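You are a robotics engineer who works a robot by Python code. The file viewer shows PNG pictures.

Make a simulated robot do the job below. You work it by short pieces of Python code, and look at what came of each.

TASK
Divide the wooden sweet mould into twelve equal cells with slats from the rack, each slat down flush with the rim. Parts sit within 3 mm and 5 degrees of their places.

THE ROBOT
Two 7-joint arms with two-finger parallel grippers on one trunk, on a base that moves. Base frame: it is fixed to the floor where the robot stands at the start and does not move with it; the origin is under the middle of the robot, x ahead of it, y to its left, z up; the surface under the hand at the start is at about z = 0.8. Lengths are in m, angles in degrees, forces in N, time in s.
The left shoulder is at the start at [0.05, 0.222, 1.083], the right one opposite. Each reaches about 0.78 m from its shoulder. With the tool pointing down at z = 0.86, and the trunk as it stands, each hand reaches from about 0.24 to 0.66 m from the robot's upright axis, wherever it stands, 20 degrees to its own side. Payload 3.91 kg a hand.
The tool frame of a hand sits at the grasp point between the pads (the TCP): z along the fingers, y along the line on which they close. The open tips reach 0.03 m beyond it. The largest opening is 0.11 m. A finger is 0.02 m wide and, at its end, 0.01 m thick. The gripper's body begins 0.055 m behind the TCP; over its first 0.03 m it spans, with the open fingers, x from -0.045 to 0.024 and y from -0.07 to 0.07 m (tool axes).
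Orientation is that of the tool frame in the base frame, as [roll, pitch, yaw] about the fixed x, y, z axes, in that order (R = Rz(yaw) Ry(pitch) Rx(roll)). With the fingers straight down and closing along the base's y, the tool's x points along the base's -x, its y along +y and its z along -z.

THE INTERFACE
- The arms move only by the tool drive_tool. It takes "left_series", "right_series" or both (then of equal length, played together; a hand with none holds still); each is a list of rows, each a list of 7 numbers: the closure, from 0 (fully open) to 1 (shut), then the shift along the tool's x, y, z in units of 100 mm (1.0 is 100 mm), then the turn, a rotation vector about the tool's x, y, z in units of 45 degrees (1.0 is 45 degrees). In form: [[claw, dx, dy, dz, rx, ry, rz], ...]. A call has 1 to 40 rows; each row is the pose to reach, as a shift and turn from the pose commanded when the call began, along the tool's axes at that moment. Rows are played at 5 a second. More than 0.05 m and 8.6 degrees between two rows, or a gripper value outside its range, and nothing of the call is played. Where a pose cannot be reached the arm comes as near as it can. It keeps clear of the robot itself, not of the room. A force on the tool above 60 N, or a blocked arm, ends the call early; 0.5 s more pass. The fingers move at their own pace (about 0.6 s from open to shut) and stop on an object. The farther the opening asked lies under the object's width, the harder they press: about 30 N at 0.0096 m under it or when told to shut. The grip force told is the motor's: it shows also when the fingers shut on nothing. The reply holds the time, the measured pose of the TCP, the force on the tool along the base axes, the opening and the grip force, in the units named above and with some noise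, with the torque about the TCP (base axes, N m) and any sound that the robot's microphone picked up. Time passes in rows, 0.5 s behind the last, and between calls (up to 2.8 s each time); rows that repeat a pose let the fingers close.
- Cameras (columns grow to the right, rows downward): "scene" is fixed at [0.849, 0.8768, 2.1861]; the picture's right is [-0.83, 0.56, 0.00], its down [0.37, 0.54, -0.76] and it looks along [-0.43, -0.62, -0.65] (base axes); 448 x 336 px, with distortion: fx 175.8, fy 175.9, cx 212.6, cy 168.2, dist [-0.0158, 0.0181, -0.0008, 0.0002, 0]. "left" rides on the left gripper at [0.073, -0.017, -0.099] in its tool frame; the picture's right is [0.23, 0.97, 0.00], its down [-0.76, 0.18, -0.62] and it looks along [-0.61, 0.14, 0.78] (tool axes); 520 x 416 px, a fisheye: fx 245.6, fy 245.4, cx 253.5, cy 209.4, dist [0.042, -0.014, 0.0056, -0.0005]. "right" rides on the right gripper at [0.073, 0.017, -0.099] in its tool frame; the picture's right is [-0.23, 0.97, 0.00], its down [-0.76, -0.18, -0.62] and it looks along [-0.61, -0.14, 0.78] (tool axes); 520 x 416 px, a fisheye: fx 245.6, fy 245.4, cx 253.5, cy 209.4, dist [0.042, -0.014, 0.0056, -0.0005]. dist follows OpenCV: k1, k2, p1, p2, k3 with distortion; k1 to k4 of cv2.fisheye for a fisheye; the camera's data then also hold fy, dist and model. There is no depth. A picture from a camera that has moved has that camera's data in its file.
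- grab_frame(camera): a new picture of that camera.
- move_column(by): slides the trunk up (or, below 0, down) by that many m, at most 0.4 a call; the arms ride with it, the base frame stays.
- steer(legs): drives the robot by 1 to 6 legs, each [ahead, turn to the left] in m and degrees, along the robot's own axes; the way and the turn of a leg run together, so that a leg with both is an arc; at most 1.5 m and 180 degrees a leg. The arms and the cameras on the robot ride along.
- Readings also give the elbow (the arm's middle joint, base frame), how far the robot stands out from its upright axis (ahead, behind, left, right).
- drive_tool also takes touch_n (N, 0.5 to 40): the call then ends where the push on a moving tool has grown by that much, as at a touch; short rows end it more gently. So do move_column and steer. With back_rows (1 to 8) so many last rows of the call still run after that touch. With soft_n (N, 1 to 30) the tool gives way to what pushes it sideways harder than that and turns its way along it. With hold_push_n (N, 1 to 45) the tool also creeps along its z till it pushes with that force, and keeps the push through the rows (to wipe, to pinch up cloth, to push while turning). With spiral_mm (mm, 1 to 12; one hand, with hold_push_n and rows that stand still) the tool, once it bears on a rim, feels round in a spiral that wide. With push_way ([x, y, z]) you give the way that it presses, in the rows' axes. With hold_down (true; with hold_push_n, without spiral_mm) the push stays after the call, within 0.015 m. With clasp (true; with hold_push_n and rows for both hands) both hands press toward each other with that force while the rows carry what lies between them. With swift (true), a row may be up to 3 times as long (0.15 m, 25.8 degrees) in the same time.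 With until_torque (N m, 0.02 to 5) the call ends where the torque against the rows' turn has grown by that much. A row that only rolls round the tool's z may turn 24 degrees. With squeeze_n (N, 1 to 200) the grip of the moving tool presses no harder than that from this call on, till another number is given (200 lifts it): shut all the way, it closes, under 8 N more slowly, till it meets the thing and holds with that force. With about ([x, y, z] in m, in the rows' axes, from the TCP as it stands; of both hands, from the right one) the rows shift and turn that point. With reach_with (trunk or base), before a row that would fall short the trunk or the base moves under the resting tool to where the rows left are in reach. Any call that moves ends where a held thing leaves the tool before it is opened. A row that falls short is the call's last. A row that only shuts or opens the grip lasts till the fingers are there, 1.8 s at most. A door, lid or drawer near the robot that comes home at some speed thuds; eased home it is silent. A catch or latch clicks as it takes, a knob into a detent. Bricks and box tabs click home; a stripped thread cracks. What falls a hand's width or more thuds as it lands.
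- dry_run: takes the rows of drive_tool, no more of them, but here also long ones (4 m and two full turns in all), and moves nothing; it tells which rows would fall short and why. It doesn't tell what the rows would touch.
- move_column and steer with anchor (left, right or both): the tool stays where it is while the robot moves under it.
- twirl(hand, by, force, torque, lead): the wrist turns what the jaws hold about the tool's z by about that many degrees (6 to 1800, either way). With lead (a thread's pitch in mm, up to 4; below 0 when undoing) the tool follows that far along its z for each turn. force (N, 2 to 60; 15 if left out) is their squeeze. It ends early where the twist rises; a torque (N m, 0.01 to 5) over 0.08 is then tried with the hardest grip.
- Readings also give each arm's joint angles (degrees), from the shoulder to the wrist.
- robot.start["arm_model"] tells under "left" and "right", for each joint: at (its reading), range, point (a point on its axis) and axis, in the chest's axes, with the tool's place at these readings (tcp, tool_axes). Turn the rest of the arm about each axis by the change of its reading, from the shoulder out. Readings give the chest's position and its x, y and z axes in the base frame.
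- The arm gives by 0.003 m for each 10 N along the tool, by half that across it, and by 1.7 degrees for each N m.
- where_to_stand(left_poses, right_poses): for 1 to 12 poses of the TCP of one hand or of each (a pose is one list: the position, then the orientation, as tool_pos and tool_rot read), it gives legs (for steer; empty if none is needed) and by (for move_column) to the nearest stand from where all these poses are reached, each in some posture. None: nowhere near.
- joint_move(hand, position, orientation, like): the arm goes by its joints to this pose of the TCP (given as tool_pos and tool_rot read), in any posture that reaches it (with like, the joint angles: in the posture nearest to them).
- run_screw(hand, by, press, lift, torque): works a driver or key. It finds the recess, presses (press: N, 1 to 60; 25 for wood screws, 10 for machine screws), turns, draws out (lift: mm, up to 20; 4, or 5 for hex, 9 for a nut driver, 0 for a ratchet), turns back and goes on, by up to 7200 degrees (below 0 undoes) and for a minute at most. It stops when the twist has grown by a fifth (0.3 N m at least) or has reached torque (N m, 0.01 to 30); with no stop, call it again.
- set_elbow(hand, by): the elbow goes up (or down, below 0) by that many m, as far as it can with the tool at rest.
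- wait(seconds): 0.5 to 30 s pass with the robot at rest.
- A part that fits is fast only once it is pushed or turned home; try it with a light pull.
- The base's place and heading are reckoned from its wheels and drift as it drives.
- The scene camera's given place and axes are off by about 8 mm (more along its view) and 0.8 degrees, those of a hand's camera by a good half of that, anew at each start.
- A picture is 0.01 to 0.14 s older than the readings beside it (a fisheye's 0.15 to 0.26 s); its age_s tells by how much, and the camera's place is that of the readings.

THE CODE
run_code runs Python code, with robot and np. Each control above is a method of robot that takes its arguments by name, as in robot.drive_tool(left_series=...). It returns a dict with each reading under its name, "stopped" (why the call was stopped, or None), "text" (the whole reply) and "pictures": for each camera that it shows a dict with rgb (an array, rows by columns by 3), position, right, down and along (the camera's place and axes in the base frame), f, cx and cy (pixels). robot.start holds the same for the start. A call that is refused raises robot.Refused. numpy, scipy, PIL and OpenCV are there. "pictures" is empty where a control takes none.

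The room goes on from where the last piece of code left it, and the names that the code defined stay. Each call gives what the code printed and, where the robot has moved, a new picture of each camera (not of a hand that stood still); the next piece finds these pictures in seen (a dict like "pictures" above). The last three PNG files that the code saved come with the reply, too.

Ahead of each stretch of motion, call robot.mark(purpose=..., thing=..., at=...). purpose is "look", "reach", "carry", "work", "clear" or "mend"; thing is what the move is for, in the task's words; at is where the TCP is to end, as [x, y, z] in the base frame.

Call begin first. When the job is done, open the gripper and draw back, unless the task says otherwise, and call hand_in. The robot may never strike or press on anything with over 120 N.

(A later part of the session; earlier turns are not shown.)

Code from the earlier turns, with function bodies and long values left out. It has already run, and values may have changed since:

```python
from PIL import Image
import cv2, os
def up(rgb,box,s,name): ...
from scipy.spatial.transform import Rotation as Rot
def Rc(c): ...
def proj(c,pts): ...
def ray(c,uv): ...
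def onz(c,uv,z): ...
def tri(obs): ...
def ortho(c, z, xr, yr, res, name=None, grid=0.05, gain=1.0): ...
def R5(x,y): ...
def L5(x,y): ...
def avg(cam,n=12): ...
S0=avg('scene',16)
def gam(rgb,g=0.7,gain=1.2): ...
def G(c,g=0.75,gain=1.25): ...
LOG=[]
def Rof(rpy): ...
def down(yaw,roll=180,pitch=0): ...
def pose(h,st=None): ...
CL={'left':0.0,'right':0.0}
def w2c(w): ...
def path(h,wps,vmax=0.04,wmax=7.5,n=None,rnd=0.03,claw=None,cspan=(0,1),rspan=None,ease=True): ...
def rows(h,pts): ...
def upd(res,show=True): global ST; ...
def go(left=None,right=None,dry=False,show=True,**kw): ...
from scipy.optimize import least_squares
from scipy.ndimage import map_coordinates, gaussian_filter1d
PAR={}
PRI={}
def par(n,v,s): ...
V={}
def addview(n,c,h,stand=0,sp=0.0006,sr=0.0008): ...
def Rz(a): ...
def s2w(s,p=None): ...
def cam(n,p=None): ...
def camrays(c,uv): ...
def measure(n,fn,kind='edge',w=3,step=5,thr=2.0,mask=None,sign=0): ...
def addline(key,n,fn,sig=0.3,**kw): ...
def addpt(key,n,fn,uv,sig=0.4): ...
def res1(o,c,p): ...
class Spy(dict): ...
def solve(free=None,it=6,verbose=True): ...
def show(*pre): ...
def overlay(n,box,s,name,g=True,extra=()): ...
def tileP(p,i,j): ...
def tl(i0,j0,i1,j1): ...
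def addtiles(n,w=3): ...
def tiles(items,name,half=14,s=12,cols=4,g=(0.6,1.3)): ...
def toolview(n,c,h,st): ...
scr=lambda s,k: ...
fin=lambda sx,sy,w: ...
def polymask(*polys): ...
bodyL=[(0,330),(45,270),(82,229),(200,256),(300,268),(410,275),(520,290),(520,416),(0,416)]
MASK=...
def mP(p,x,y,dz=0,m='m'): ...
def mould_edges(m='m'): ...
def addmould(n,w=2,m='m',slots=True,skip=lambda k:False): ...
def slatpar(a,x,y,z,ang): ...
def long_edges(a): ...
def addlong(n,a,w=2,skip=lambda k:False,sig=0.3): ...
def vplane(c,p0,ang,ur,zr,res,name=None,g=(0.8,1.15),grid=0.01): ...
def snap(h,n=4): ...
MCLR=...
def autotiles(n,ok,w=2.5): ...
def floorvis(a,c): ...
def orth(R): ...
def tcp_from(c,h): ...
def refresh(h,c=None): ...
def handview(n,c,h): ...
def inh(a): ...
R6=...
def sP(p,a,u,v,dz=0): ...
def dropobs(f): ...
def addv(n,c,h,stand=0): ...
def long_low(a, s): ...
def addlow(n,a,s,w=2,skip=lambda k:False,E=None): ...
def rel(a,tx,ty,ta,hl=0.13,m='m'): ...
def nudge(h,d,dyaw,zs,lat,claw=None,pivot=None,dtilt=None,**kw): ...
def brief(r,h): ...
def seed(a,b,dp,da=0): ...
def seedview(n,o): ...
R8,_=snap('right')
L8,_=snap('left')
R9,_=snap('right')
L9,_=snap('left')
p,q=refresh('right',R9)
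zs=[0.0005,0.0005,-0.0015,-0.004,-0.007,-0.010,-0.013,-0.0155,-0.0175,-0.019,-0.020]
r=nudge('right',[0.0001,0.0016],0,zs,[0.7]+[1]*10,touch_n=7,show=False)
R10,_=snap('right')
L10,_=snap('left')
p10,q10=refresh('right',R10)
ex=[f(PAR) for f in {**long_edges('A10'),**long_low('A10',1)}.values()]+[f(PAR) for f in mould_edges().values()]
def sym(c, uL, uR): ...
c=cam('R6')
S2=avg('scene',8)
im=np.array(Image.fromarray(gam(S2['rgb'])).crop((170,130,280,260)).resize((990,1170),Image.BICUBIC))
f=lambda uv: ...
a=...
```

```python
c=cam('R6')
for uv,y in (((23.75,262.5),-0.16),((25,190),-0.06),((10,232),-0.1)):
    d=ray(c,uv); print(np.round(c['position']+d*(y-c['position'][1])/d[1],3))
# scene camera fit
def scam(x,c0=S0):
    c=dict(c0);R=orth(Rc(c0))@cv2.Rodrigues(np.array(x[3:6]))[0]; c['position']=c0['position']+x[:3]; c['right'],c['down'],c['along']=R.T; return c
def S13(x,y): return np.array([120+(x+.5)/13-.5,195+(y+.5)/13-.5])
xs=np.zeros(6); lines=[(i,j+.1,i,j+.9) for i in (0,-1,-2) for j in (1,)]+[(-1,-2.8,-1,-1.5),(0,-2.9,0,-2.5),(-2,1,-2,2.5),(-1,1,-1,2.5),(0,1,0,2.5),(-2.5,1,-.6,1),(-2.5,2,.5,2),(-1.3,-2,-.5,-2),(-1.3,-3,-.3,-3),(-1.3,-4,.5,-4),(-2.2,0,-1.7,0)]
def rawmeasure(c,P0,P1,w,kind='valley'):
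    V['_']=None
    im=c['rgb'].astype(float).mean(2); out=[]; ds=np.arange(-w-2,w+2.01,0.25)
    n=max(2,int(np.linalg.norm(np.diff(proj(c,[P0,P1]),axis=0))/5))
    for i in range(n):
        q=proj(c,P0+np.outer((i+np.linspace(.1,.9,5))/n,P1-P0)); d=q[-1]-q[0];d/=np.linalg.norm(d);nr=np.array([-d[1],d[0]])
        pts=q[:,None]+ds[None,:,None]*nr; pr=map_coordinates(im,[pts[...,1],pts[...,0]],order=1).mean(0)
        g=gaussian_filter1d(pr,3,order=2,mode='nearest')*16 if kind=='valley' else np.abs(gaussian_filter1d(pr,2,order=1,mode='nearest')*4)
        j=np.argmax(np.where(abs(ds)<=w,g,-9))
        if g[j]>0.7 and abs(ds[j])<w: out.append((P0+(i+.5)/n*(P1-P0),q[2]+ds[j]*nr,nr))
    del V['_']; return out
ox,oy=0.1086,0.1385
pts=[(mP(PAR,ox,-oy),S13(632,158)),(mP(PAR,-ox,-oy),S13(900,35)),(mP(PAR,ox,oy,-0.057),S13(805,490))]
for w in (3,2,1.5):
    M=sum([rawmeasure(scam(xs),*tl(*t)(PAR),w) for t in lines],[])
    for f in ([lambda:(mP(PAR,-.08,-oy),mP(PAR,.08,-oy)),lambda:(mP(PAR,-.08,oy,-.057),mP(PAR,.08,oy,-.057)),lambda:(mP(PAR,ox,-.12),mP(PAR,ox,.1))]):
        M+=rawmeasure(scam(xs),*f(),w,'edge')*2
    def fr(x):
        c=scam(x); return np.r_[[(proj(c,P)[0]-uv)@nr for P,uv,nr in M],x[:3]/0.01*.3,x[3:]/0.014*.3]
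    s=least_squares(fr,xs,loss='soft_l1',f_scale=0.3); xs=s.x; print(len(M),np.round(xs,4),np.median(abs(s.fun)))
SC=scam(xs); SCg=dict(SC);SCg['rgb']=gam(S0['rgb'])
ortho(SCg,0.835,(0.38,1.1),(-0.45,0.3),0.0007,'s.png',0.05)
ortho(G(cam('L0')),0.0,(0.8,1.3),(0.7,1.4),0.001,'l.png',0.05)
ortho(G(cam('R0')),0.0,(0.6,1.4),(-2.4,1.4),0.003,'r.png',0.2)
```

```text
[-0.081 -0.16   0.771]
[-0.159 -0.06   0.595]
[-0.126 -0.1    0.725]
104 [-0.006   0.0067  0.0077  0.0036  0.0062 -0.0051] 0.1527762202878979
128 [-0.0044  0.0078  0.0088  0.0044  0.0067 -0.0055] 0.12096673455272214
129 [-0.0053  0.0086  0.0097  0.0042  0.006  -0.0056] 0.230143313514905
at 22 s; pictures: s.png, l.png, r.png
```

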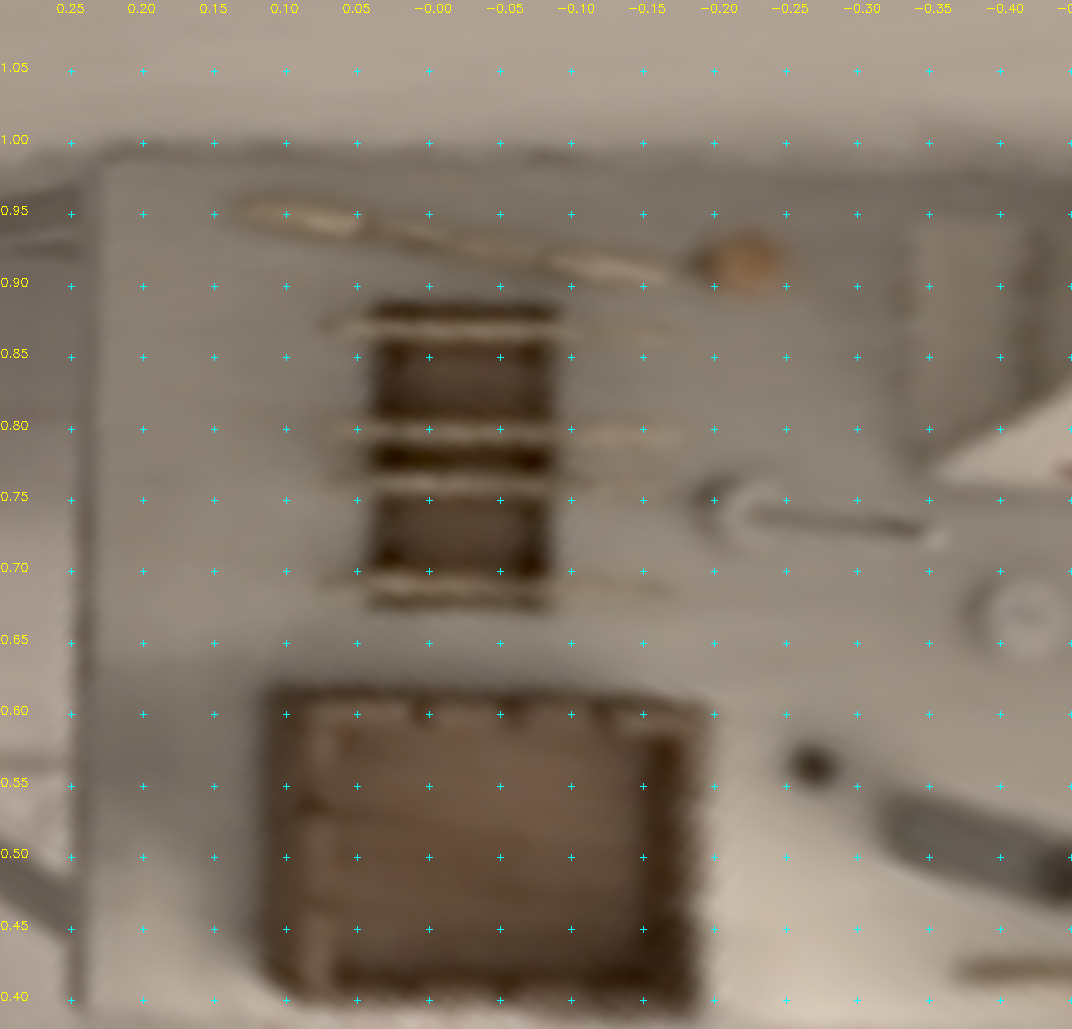

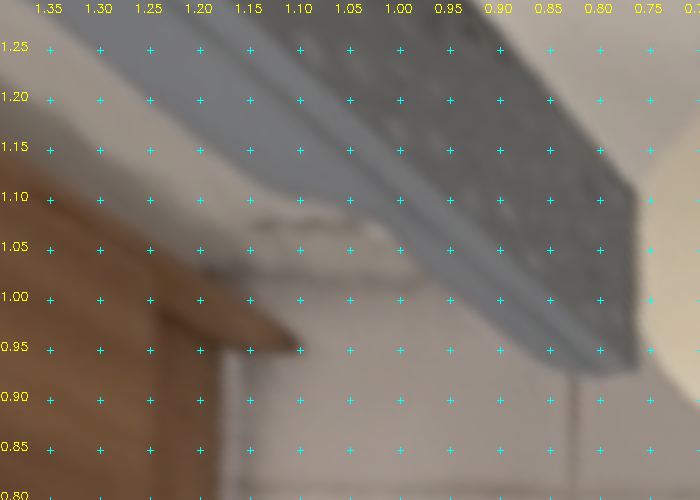

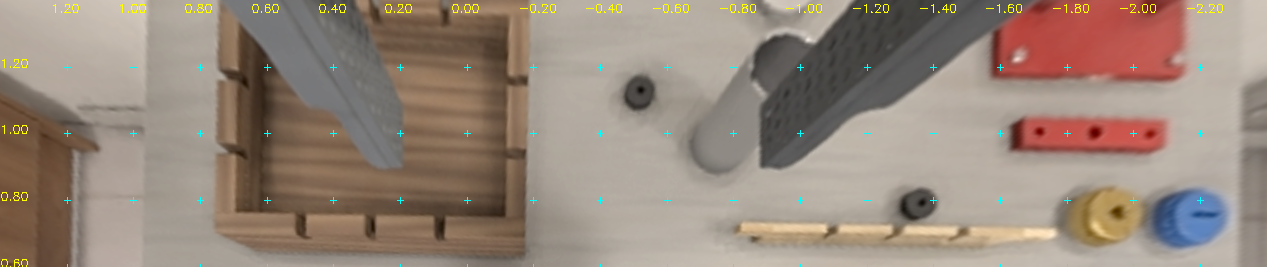

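```python
c=cam('tR0')
for uv in ((88.5,283),(427,234),(71,328),(458,290),(47,402),(495,400)):
    d=ray(c,uv); print(uv,np.round(c['position']+d*(0.024-c['position'][0])/d[0],3))
AM=robot.start['arm_model']
def fk(h,qd):
    m=AM[h];R=np.eye(3);t=np.zeros(3);pts=[]
    for i in range(7):
        a=np.array(m['axis'][i]);p=np.array(m['point'][i]); pts.append(R@p+t)
        Ri=cv2.Rodrigues(a/np.linalg.norm(a)*np.radians(qd[i]-m['at'][i]))[0]
        t=t+R@(p-Ri@p);R=R@Ri
    return R@np.array(m['tcp'])+t,R@np.array(m['tool_axes']).T,pts
def ik(h,p,R,q0,chest=1.085):
    rg=np.array(AM[h]['range']);p=np.array(p)-[0,0,chest];R=R.as_matrix();mid=rg.mean(1);hw=(rg[:,1]-rg[:,0])/2
    def f(q):
        a,B,_=fk(h,q); return np.r_[(a-p)*1000,cv2.Rodrigues(B@R.T)[0].ravel()*300,((q-mid)/hw)**3*1.0]
    s=least_squares(f,np.clip(q0,rg[:,0]+.1,rg[:,1]-.1),bounds=(rg[:,0],rg[:,1]),max_nfev=60); return s.x,np.linalg.norm(s.fun[:6])
def torob(p,R,st):
    A=Rot.from_euler('z',-st[2],degrees=True); return A.apply(np.array(p)-[st[0],st[1],0]),A*R
def toworld(p,R,st):
    A=Rot.from_euler('z',st[2],degrees=True); return A.apply(p)+[st[0],st[1],0],A*R
T={'B':((0.929,-0.02,0.838),262),'Bup':((0.9,-0.02,0.97),262),'Bm':((0.547,-0.036,0.862),269),'Bm+':((0.547,-0.036,0.93),269),'s1':((0.695,-0.04,0.845),269),'s6':((0.872,-0.04,0.845),269),'s6+':((0.872,-0.04,0.93),269),
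   'c+180':((0.514,0.026,0.862),179),'c+180u':((0.514,0.026,0.93),179),'c-180':((0.514,-0.098,0.862),179),'c+0':((0.514,0.026,0.862),359),'c-0':((0.514,-0.098,0.862),359)}
for st in ((0.24,-0.11,-30),(0.173,-0.08,-30),(0.17,-0.05,-33),(0.21,-0.08,-20),(0.2,-0.2,-15)):
    print(st)
    for k,(p,y) in T.items():
        pr_,Rr=torob(p,down(y),st); q0=np.array([100,30,-80,90,-75,90,-60. if y<300 else 60]); q,e=ik('left',pr_,Rr,q0)
        print('  ',k,np.round(pr_[:2],3),'err %.1f'%e,np.round(q), np.round(fk('left',q)[2][3],2))
```

```text
(88.5, 283) [ 0.024 -0.053 -0.056]
(427, 234) [ 0.024  0.054 -0.056]
(71, 328) [ 0.024 -0.052 -0.074]
(458, 290) [ 0.024  0.054 -0.074]
(47, 402) [ 0.024 -0.051 -0.099]
(495, 400) [ 0.024  0.051 -0.1  ]
(0.24, -0.11, -30)
   B [0.552 0.422] err 0.0 [ 85.  47. -93.  52. -88.  82. -63.] [ 0.27  0.43 -0.02]
   Bup [0.527 0.408] err 0.0 [ 106.   52. -103.   64.  -81.   94.  -57.] [0.24 0.45 0.05]
   Bm [0.229 0.218] err 31.6 [ 63.  67. -72. 144. -99.  95.  14.] [ 0.17  0.49 -0.06]
   Bm+ [0.229 0.218] err 31.4 [ 89.  68. -77. 144. -78.  98.  16.] [0.18 0.49 0.  ]
   s1 [0.359 0.288] err 0.0 [ 80.  71. -89. 122. -97.  85. -10.] [ 0.16  0.5  -0.02]
   s6 [0.512 0.377] err 0.0 [ 85.  55. -92.  75. -91.  84. -41.] [ 0.24  0.45 -0.02]
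   s6+ [0.512 0.377] err 0.0 [100.  55. -98.  75. -85.  91. -41.] [0.23 0.45 0.03]
   c+180 [0.169 0.255] err 77.4 [ 44.  83. -56. 144. -95.  89. -92.] [ 0.09  0.52 -0.03]
   c+180u [0.169 0.255] err 77.6 [ 73.  84. -59. 144. -72. 102. -89.] [ 0.1   0.52 -0.  ]
   c-180 [0.231 0.147] err 17.2 [ 81.  47. -91. 144. -98.  91. -54.] [ 0.26  0.43 -0.03]
   c+0 [0.169 0.255] err 77.4 [ 44.  83. -56. 144. -95.  89.  88.] [ 0.09  0.52 -0.03]
   c-0 [0.231 0.147] err 17.2 [ 80.  47. -90. 144. -98.  91. 126.] [ 0.26  0.43 -0.04]
(0.173, -0.08, -30)
   B [0.625 0.43 ] err 22.7 [ 84.  24. -86.   8. -93.  82. -84.] [ 0.33  0.32 -0.03]
   Bup [0.6   0.415] err 0.4 [ 98.  24. -91.   9. -91.  97. -83.] [0.33 0.32 0.04]
   Bm [0.302 0.225] err 0.0 [ 87.  67. -95. 137. -96.  86.   9.] [ 0.19  0.49 -0.01]
   Bm+ [0.302 0.225] err 0.0 [104.  67. -97. 136. -82.  90.   8.] [0.18 0.49 0.03]
   s1 [0.432 0.296] err 0.0 [ 83.  62. -91. 104. -95.  84. -18.] [ 0.21  0.47 -0.02]
   s6 [0.585 0.384] err 0.0 [ 84.  37. -89.  42. -91.  85. -57.] [ 0.3   0.39 -0.02]
   s6+ [0.585 0.384] err 0.0 [ 97.  37. -98.  42. -83.  91. -56.] [0.3  0.39 0.03]
   c+180 [0.242 0.262] err 16.9 [ 55.  80. -64. 144. -98.  90. -89.] [ 0.11  0.51 -0.03]
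   c+180u [0.242 0.262] err 16.6 [ 80.  81. -69. 144. -80.  98. -87.] [ 0.12  0.51 -0.  ]
   c-180 [0.304 0.155] err 0.0 [  93.   50. -102.  134.  -95.   82.  -67.] [0.26 0.44 0.01]
   c+0 [0.242 0.262] err 16.9 [ 55.  80. -64. 144. -98.  90.  91.] [ 0.11  0.51 -0.03]
   c-0 [0.304 0.155] err 0.0 [  93.   50. -101.  134.  -95.   82.  113.] [0.26 0.44 0.01]
(0.17, -0.05, -33)
   B [0.62  0.439] err 21.7 [ 84.  25. -86.   8. -93.  83. -82.] [ 0.33  0.33 -0.03]
   Bup [0.596 0.423] err 0.1 [ 98.  27. -93.  13. -89.  97. -78.] [0.32 0.34 0.04]
   Bm [0.309 0.217] err 0.0 [ 88.  64. -96. 135. -96.  85.  13.] [ 0.2   0.48 -0.01]
   Bm+ [0.309 0.217] err 0.0 [105.  64. -98. 135. -82.  89.  12.] [0.19 0.48 0.04]
   s1 [0.435 0.294] err 0.0 [ 86.  61. -95. 103. -94.  83. -15.] [ 0.21  0.47 -0.01]
   s6 [0.583 0.391] err 0.0 [ 84.  38. -89.  42. -91.  85. -54.] [ 0.3   0.39 -0.02]
   s6+ [0.583 0.391] err 0.0 [ 97.  38. -99.  42. -83.  91. -54.] [0.29 0.39 0.03]
   c+180 [0.247 0.251] err 14.6 [ 61.  77. -69. 144. -98.  91. -82.] [ 0.13  0.51 -0.04]
   c+180u [0.247 0.251] err 14.3 [ 85.  77. -74. 144. -80.  98. -81.] [ 0.13  0.51 -0.  ]
   c-180 [0.315 0.147] err 0.0 [  94.   47. -101.  132.  -94.   82.  -64.] [0.27 0.43 0.01]
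   c+0 [0.247 0.251] err 14.6 [ 60.  77. -68. 144. -98.  91.  98.] [ 0.13  0.51 -0.04]
   c-0 [0.315 0.147] err 0.0 [  94.   47. -101.  132.  -94.   82.  116.] [0.27 0.43 0.01]
(0.21, -0.08, -20)
   B [0.655 0.302] err 22.1 [ 84.  11. -85.   8. -95.  83. -82.] [ 0.34  0.26 -0.03]
   Bup [0.628 0.292] err 0.2 [ 98.  12. -91.  11. -89.  97. -79.] [0.34 0.27 0.04]
   Bm [0.302 0.157] err 0.0 [  93.   50. -101.  135.  -95.   82.   14.] [0.26 0.44 0.01]
   Bm+ [0.302 0.157] err 0.0 [ 108.   50. -100.  135.  -80.   85.   12.] [0.25 0.44 0.06]
   s1 [0.442 0.203] err 0.0 [ 82.  48. -89. 103. -96.  86. -15.] [ 0.26  0.43 -0.03]
   s6 [0.608 0.264] err 0.0 [ 87.  24. -95.  41. -87.  84. -54.] [ 0.33  0.33 -0.02]
   s6+ [0.608 0.264] err 0.0 [ 97.  25. -99.  42. -81.  90. -54.] [0.33 0.33 0.03]
   c+180 [0.249 0.204] err 13.7 [ 74.  64. -82. 144. -99.  92. -82.] [ 0.19  0.48 -0.04]
   c+180u [0.249 0.204] err 13.4 [ 97.  64. -87. 144. -79.  93. -81.] [0.2  0.48 0.02]
   c-180 [0.292 0.087] err 0.0 [  97.   33. -104.  131.  -93.   78.  -64.] [0.31 0.37 0.03]
   c+0 [0.249 0.204] err 13.7 [ 73.  64. -82. 144. -99.  92.  98.] [ 0.19  0.48 -0.04]
   c-0 [0.292 0.087] err 0.0 [  95.   34. -102.  131.  -93.   80.  116.] [0.31 0.37 0.02]
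(0.2, -0.2, -15)
   B [0.658 0.363] err 33.2 [ 84.  17. -85.   8. -94.  82. -92.] [ 0.34  0.29 -0.03]
   Bup [0.63  0.355] err 10.5 [ 98.  17. -92.   8. -90.  96. -92.] [0.34 0.29 0.04]
   Bm [0.293 0.248] err 0.0 [ 83.  73. -91. 138. -97.  87. -11.] [ 0.15  0.5  -0.01]
   Bm+ [0.293 0.248] err 0.0 [102.  73. -94. 138. -82.  92. -11.] [0.15 0.5  0.02]
   s1 [0.437 0.283] err 0.0 [ 83.  59. -91. 103. -95.  84. -32.] [ 0.22  0.47 -0.02]
   s6 [0.608 0.328] err 0.0 [ 84.  28. -88.  35. -92.  86. -69.] [ 0.32  0.35 -0.03]
   s6+ [0.608 0.328] err 0.0 [ 96.  28. -98.  36. -83.  91. -68.] [0.32 0.35 0.03]
   c+180 [0.245 0.3  ] err 5.9 [  38.   91.  -48.  144.  -97.   84. -113.] [0.07 0.52 0.  ]
   c+180u [0.245 0.3  ] err 5.6 [  53.   91.  -43.  144.  -81.   95. -113.] [0.06 0.52 0.01]
   c-180 [0.277 0.18 ] err 0.0 [  91.   57. -100.  141.  -97.   84.  -82.] [0.23 0.46 0.  ]
   c+0 [0.245 0.3  ] err 5.9 [ 38.  91. -48. 144. -97.  84.  67.] [0.07 0.52 0.  ]
   c-0 [0.277 0.18 ] err 0.0 [  91.   57. -100.  141.  -97.   84.   98.] [ 0.23  0.46 -0.  ]
at 22 s; pictures: none, as the robot has not moved
```

```python
SN=(0.225,-0.0645,-32); SM=(0.166,-0.027,-32)
refresh('right');refresh('left')
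pO,RO=torob((0.518,-0.247,1.062),Rot.from_euler('x',20,degrees=True)*down(270),SM)
pL,RL=torob((0.885,-0.03,0.975),down(262),SN)
print(pO,RO.as_euler('xyz',degrees=True),pL,RL.as_euler('xyz',degrees=True))
print(ik('right',pO,RO,np.array([100,30,-90,90,-80,90,130.])))
p,q=pose('right')
cw=w2c(0.03); CL['right']=cw
prr=[(cw,p+[0,0,0.001],q)]+path('right',[(p+[0,0,0.06],down(89.1)),(pO,RO)],vmax=0.03,wmax=7.8,rnd=0.02,claw=0.0,cspan=(0.25,0.7))
CL['right']=1.0
pll=path('left',[(pL,RL)],claw=w2c(0.04),n=20)
pll=[(0.0,)+pose('left')]+pll
print(len(prr),len(pll)); d=go(left=pll,right=prr,dry=True)
```

```text
[ 4.15095168e-01 -3.90001443e-05  1.06200000e+00] [180.  20. -58.] [0.54142953 0.37900437 0.975     ] [-180.    0.  -66.]
(array([117.44719383,  19.74010802, -98.68328801,  84.58380124,
       -47.4248762 ,  82.99144095, 121.10945475]), np.float64(0.0005123835733427838))
24 21
every row is in reach
at 22 s; pictures: scene
```

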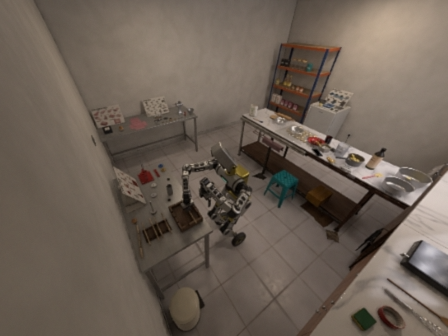

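```python
prr[0]=(cw,p,q)
robot.mark(purpose='clear',thing='long slat',at=pO.tolist())
r=go(left=pll,right=prr)
R11,_=snap('right');L11,_=snap('left')
```

```text
time: 27.5
left_tool_pos: [0.5423, 0.377, 0.9725]
left_tool_rot: [179.9, 0.1, -65.9]
left_wrist_force: [-0.8, -0.3, 0.7]
left_wrist_torque: [0.0, 0.04, -0.01]
left_width: 0.04
left_gripper_force: 0.1
left_joint angles: [105.9, 47.4, -103.2, 62.1, -79.8, 93.9, -52.1]
left_elbow: [0.2576, 0.4261, 1.137]
right_tool_pos: [0.4151, 0.0031, 1.0596]
right_tool_rot: [179.5, 19.3, -57.9]
right_wrist_force: [-0.5, -0.3, 0.0]
right_wrist_torque: [0.0, 0.01, 0.01]
right_width: 0.1095
right_gripper_force: 0.1
right_joint angles: [118.7, 18.5, -101.0, 84.0, -46.0, 82.2, 120.2]
right_elbow: [0.3074, -0.2995, 1.222]
left joints allow a turn about the tool's z of: [120.0, -220.0]
right joints allow a turn about the tool's z of: [80.0, -300.0]
trunk travel left (down, up): [-0.327, 0.155]
robot x, y, heading: [-0.0016, -0.0006, 0.1]
stands out: [0.612, 0.293, 0.492, 0.363]
chest position: [-0.0001, 0.0002, 1.0868]
chest axes: [[1.0, 0.0, 0.0], [0.0, 1.0, -0.0001], [0.0, 0.0001, 1.0]]
at 27 s; pictures: scene, right, left
```

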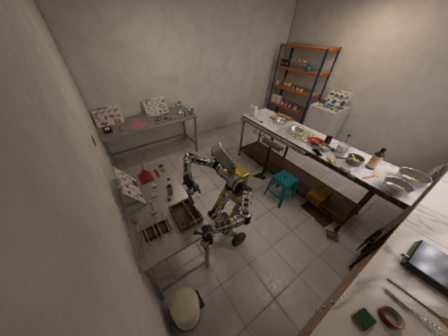

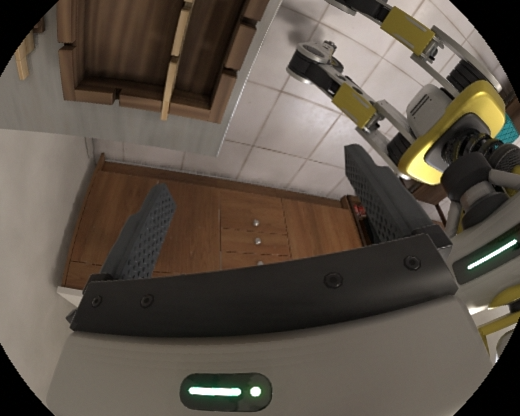

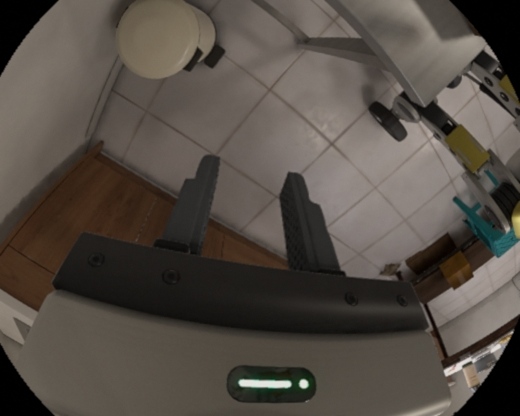

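```python
addv('R11',R11,'right');addv('L11',L11,'left')
robot.mark(purpose='reach',thing='second long slat',at=[0.885,-0.03,0.975])
r=upd(robot.steer(legs=[[0.237,-32]]))
R12,_=snap('right');L12,_=snap('left')
up(gam(L12['rgb']),(0,0,520,300),2.4,'l.png');up(gam(R12['rgb'],0.8,1.1),(0,0,520,300),2.4,'r.png')
```

```text
time: 33.8
left_tool_pos: [0.8768, 0.0097, 0.9737]
left_tool_rot: [179.9, -0.1, -95.0]
left_wrist_force: [0.3, 0.8, 0.8]
left_wrist_torque: [-0.03, -0.01, -0.01]
left_width: 0.04
left_gripper_force: 0.1
left_joint angles: [105.8, 47.3, -103.1, 62.0, -79.8, 93.9, -52.2]
left_elbow: [0.6521, 0.1909, 1.1408]
right_tool_pos: [0.5815, -0.2555, 1.0595]
right_tool_rot: [179.6, 19.3, -86.9]
right_wrist_force: [-0.3, 0.6, -0.3]
right_wrist_torque: [0.01, 0.01, 0.06]
right_width: 0.1095
right_gripper_force: 0.1
right_joint angles: [118.7, 18.4, -101.0, 83.9, -46.1, 82.2, 120.1]
right_elbow: [0.3396, -0.4666, 1.2207]
trunk travel left (down, up): [-0.328, 0.155]
robot x, y, heading: [0.2189, -0.0546, -29.0]
stands out: [0.613, 0.293, 0.492, 0.363]
chest position: [0.2182, -0.0572, 1.0851]
chest axes: [[0.8731, -0.4876, 0.0], [0.4876, 0.8731, 0.0], [0.0, 0.0, 1.0]]
stops so far: 1
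stopped in leg 1: the robot was blocked (the scanner: something stands in the base's way); the commanded pose is now the measured one
at 34 s; pictures: scene, right, left, l.png, r.png
```

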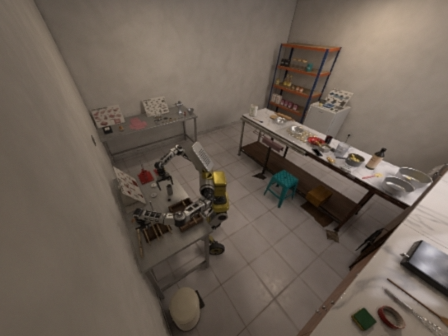

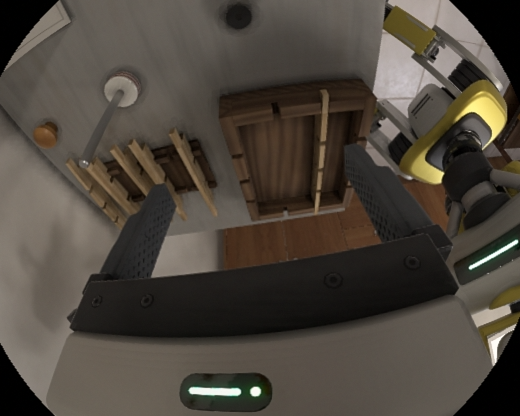

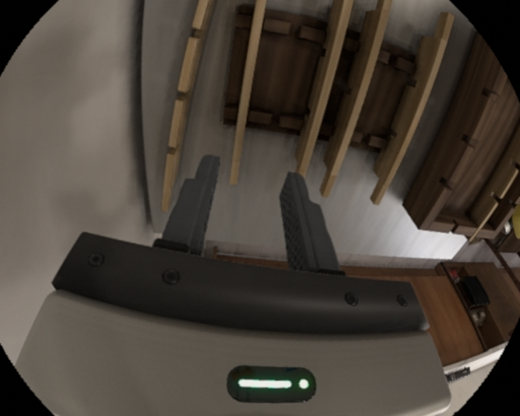

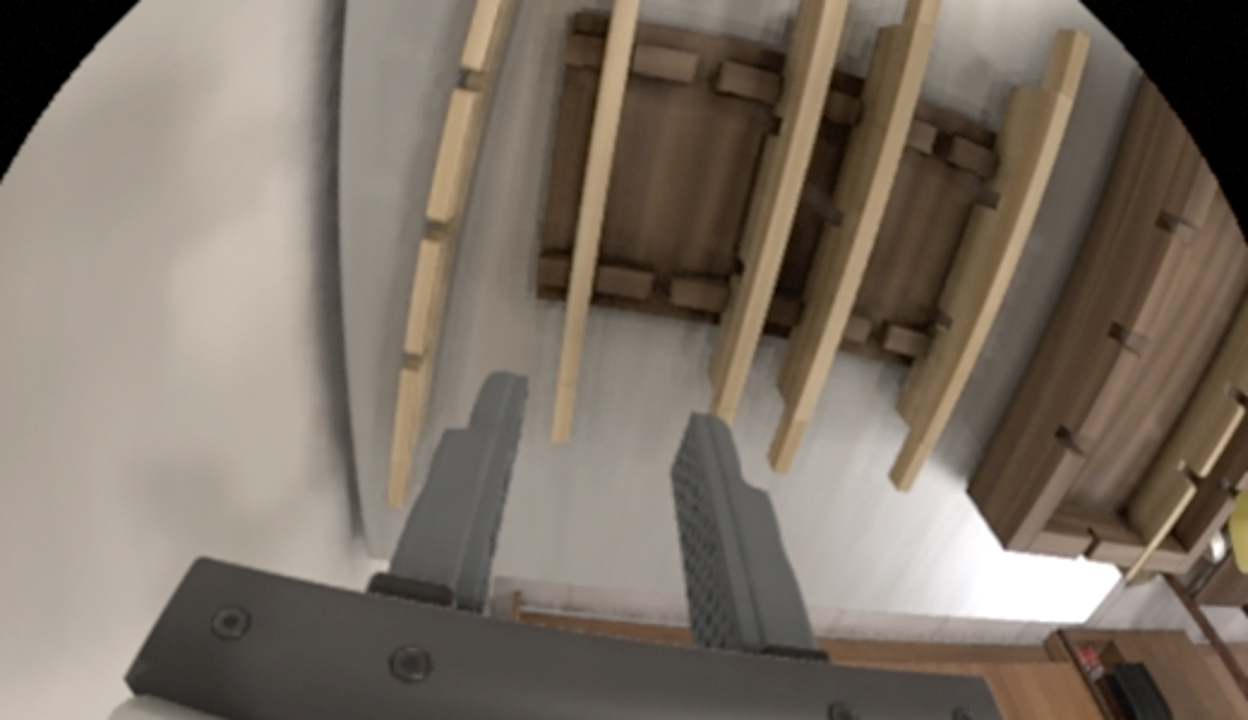

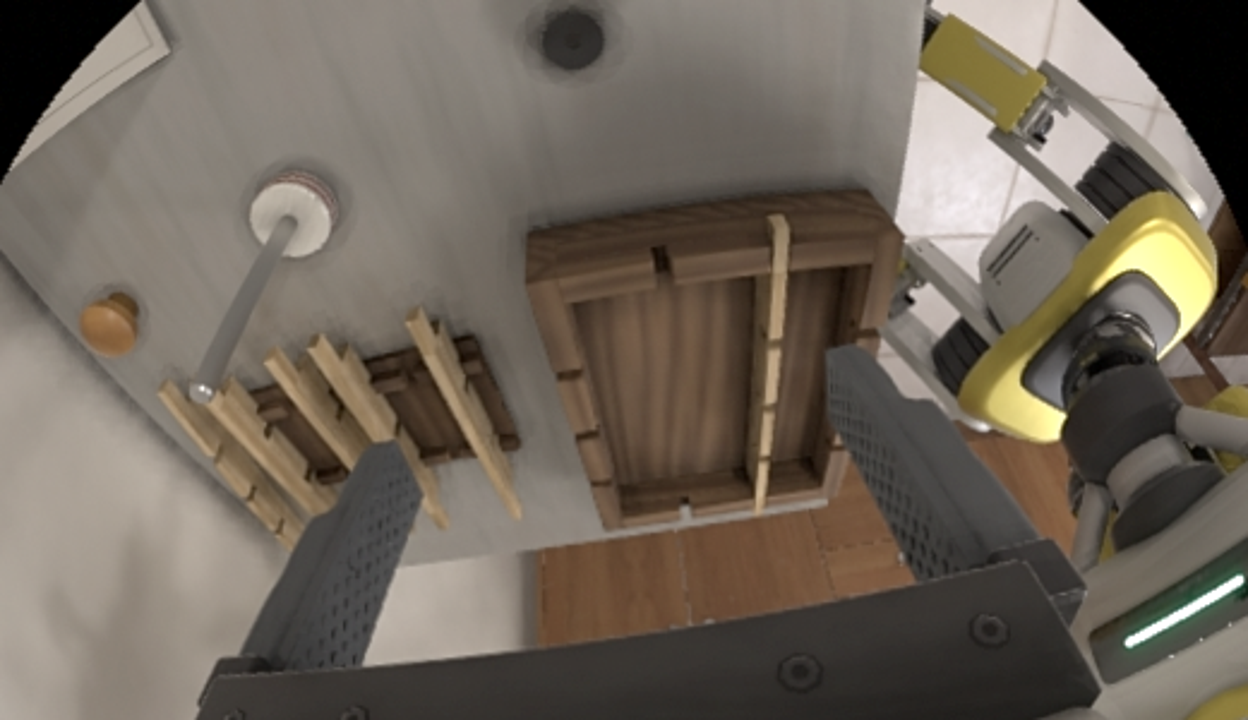

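```python
MOPR=MASK['R0']; MOPL=MASK['L0']
ML40=polymask(bodyL,[(200,153),(222,153),(205,255),(152,250),(184,178)],[(286,170),(304,172),(325,205),(348,275),(287,270),(278,195)])
MASK['R11']=MOPR;MASK['L11']=ML40
addv('R12',R12,'right',1);addv('L12',L12,'left',1);MASK['R12']=MOPR;MASK['L12']=ML40
PAR['A10_x'],PAR['A10_y'],PAR['A10_z']=mP(PAR,-PAR['m_px']/2,0);PAR['A10_a']=PAR['m_a']+np.pi/2
slatpar('B',0.929,-0.02,0.8365,np.radians(81.7))
ex=[f(PAR) for f in {**long_edges('A10')}.values()]+[f(PAR) for f in mould_edges().values()]+[f(PAR) for f in long_edges('B').values()]
overlay('R12',(40,50,400,250),3.5,'r.png',extra=ex);overlay('L12',(130,0,520,260),3.2,'l.png',extra=ex);overlay('R11',(0,0,320,160),4,'s.png',extra=ex[:-16])
```

```text
at 34 s; pictures: r.png, l.png, s.png
```

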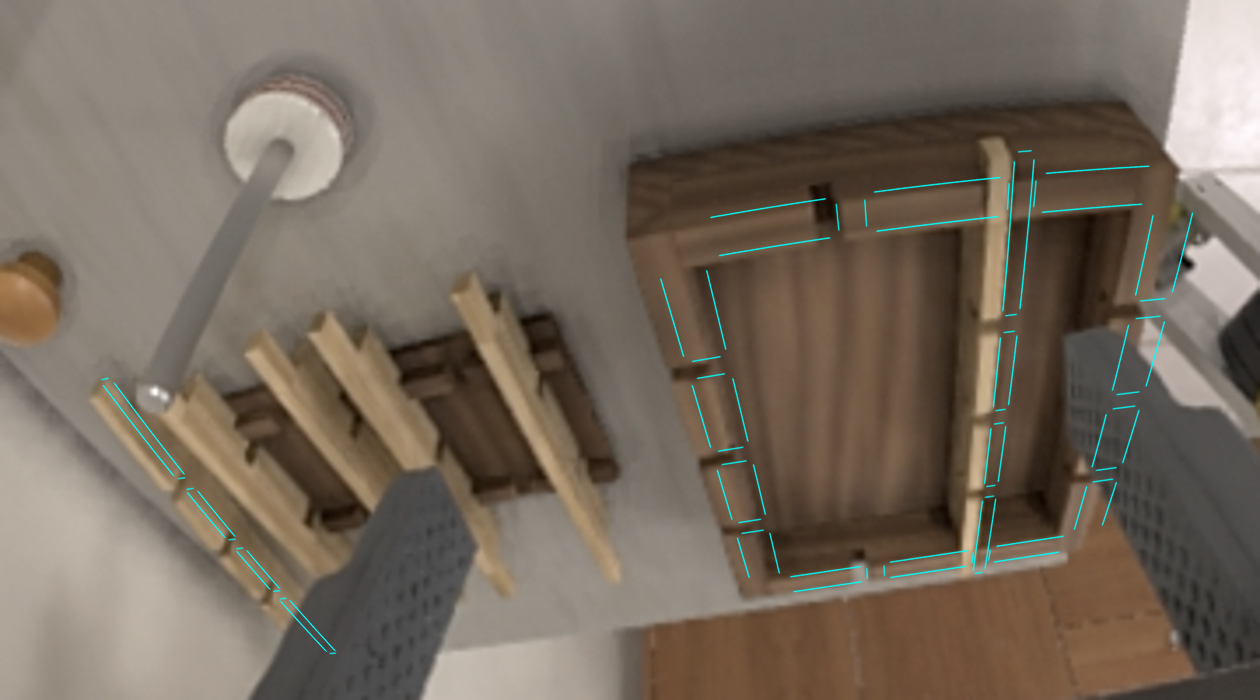

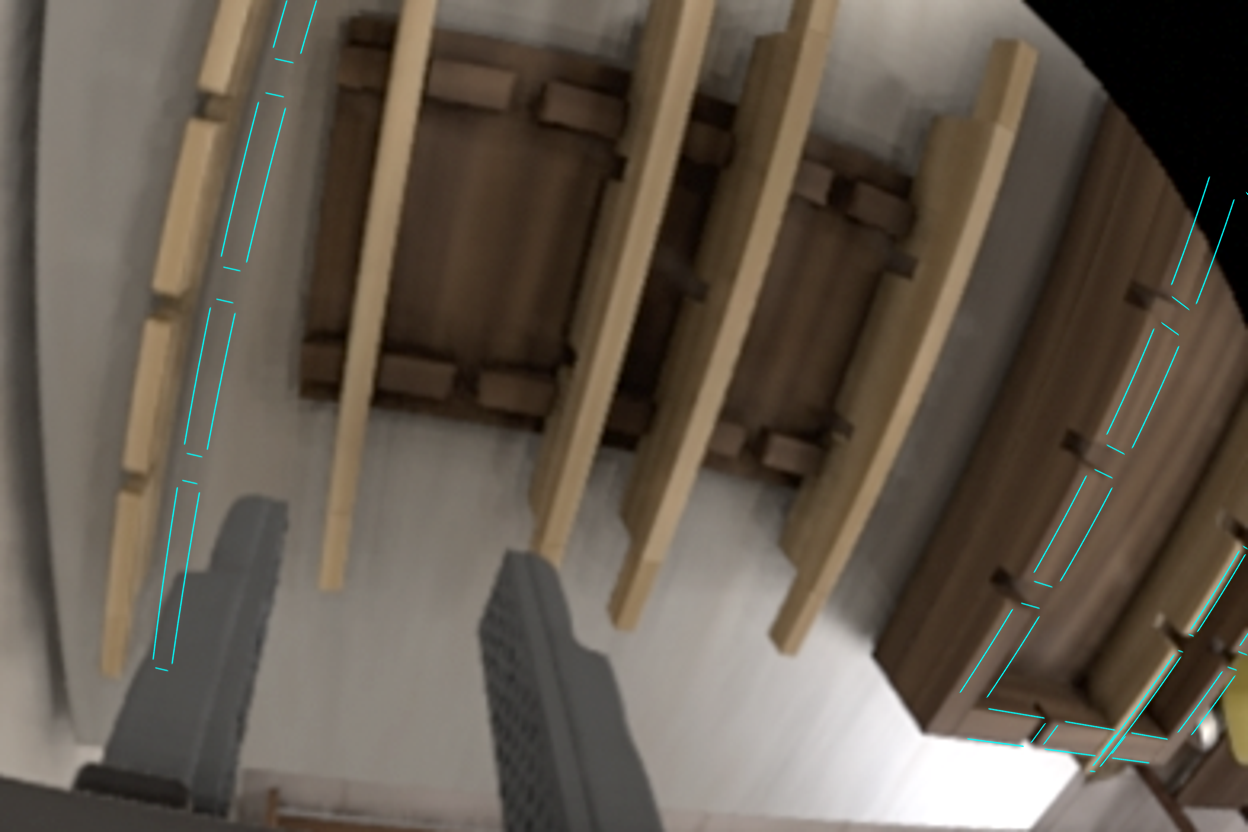

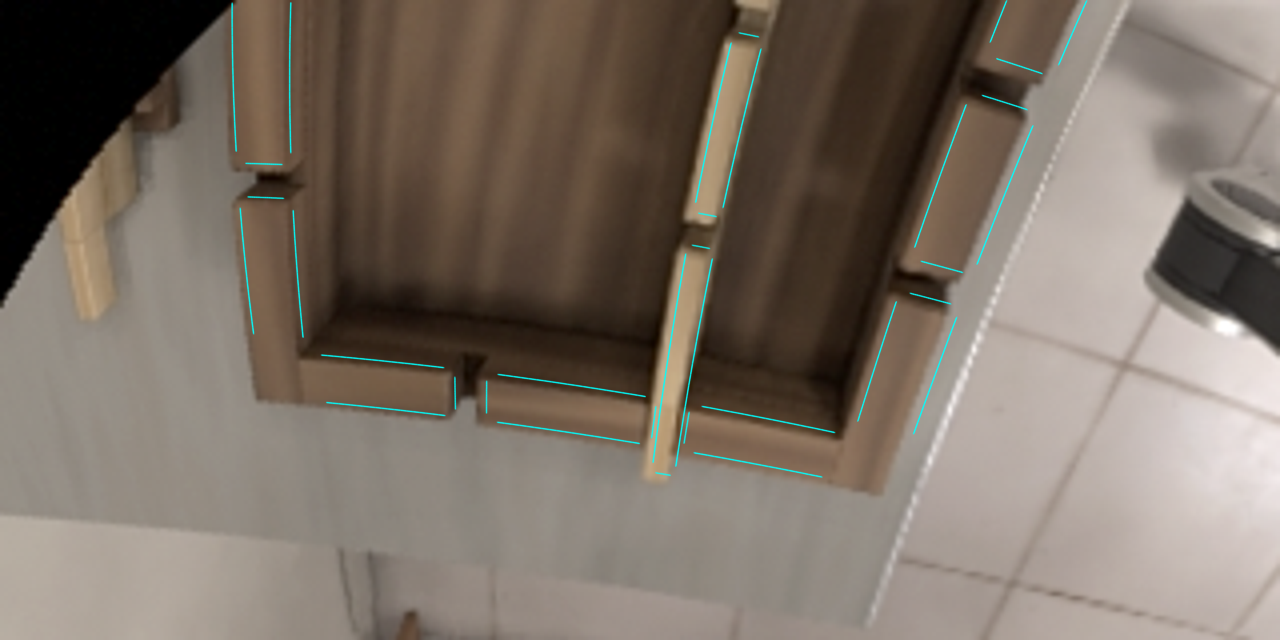

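```python
# settle the older part of the fit, then keep it small
autotiles('R11',lambda a,c:floorvis(a,c) and a[1]>0.25 and a[0]<0.9);autotiles('L11',lambda a,c:floorvis(a,c) and a[1]>0.3 and np.hypot(a[0]-.85,a[1]-.42)>0.3)
PAR['st1_x']=-0.009;PAR['st1_y']=-0.003
PRI['A10_z']=(PAR['m_z'],0.001);PRI['A10_t']=(0,0.003);PAR['A10_t']=0
PAR['B_x']=0.939;PAR['B_y']=-0.014
for w in (3,2,1.5,1.2):
    addmould('R11',w,skip=lambda k:k[0]=='sY' and k[3]<0); addlong('R11','A10',w,skip=lambda k:k[0]=='side' and k[2]<2)
    addmould('R12',w,skip=lambda k:k[0]=='sY' and k[3]<0); addlong('R12','A10',w,skip=lambda k:k[0]=='side' and k[1]==-1)
    addmould('L12',w,skip=lambda k:not((k[0] in('X','sX') and k[1]==1) or (k[0]=='Y' and k[1]==1)))
    if w<3: addlong('L12','B',w+1,skip=lambda k:False)
    solve(verbose=w<1.3,it=4)
show('st1','m_','B_','left','right','A10','R11','L11','R12','L12'); rel('A10',-PAR['m_px']/2,0,np.pi/2)
overlay('R12',(40,50,400,250),3.5,'r.png');overlay('L12',(130,0,520,260),3.2,'l.png');overlay('R11',(0,0,420,200),3,'s.png')
```

```text
R0 225 mad 0.16; L6 202 mad 0.15; R11 125 mad 0.25; L7 201 mad 0.14; L12 89 mad 0.30; R8 145 mad 0.14; R6 130 mad 0.21; R12 70 mad 0.26; R2 137 mad 0.15; R3 153 mad 0.13; tL0 14 mad 0.22; tR1 6 mad 0.29; R7 127 mad 0.15; L8 200 mad 0.14; tR0 14 mad 0.19; R1 241 mad 0.15; L0 197 mad 0.15; L11 66 mad 0.14; 
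left_px=0.0018(0.0002), left_rx=0.0004(0.0009), left_py=-0.0009(0.0005), left_ry=0.0010(0.0011), left_pz=-0.0054(0.0006), left_rz=-0.0025(0.0010), right_px=0.0000(0.0002), right_rx=0.0018(0.0006), right_py=-0.0004(0.0005), right_ry=-0.0066(0.0009), right_pz=-0.0002(0.0006), right_rz=0.0009(0.0009), m_x=0.5138(0.0004), m_y=-0.0355(0.0004), m_a=-0.0187(0.0011), m_z=0.8605(0.0007), m_ix=0.0904(0.0002), m_iy=0.1203(0.0002), m_w=0.0181(0.0001), m_px=0.0658(0.0003), m_py=0.0617(0.0001), m_sw=0.0053(0.0001), A10_x=0.4812(0.0004), A10_y=-0.0317(0.0006), A10_z=0.8530(0.0007), A10_a=1.5508(0.0018), A10_t=-0.0043(0.0023), A10_l=0.0000(0.0040), R11_px=-0.0008(0.0005), R11_rx=-0.0006(0.0008), R11_py=-0.0013(0.0006), R11_ry=0.0078(0.0009), R11_pz=0.0016(0.0004), R11_rz=0.0007(0.0010), L11_px=-0.0012(0.0010), L11_rx=-0.0017(0.0012), L11_py=0.0004(0.0011), L11_ry=0.0021(0.0011), L11_pz=-0.0008(0.0010), L11_rz=0.0002(0.0010), R12_px=0.0011(0.0010), R12_rx=0.0109(0.0012), R12_py=0.0023(0.0009), R12_ry=0.0002(0.0016), R12_pz=-0.0028(0.0006), R12_rz=-0.0031(0.0016), st1_x=-0.0078(0.0012), st1_y=0.0046(0.0011), st1_a=-0.0087(0.0019), L12_px=-0.0012(0.0010), L12_rx=0.0076(0.0016), L12_py=-0.0023(0.0009), L12_ry=-0.0002(0.0018), L12_pz=0.0006(0.0008), L12_rz=0.0019(0.0016), B_x=0.9406(0.0012), B_y=-0.0150(0.0010), B_z=0.8358(0.0012), B_a=1.4009(0.0026)
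A10 offset mm [ 0.26  3.12 -7.5 ] yaw deg -0.08 (-0.18 mm at end) tilt deg -0.25
at 34 s; pictures: r.png, l.png, s.png
```

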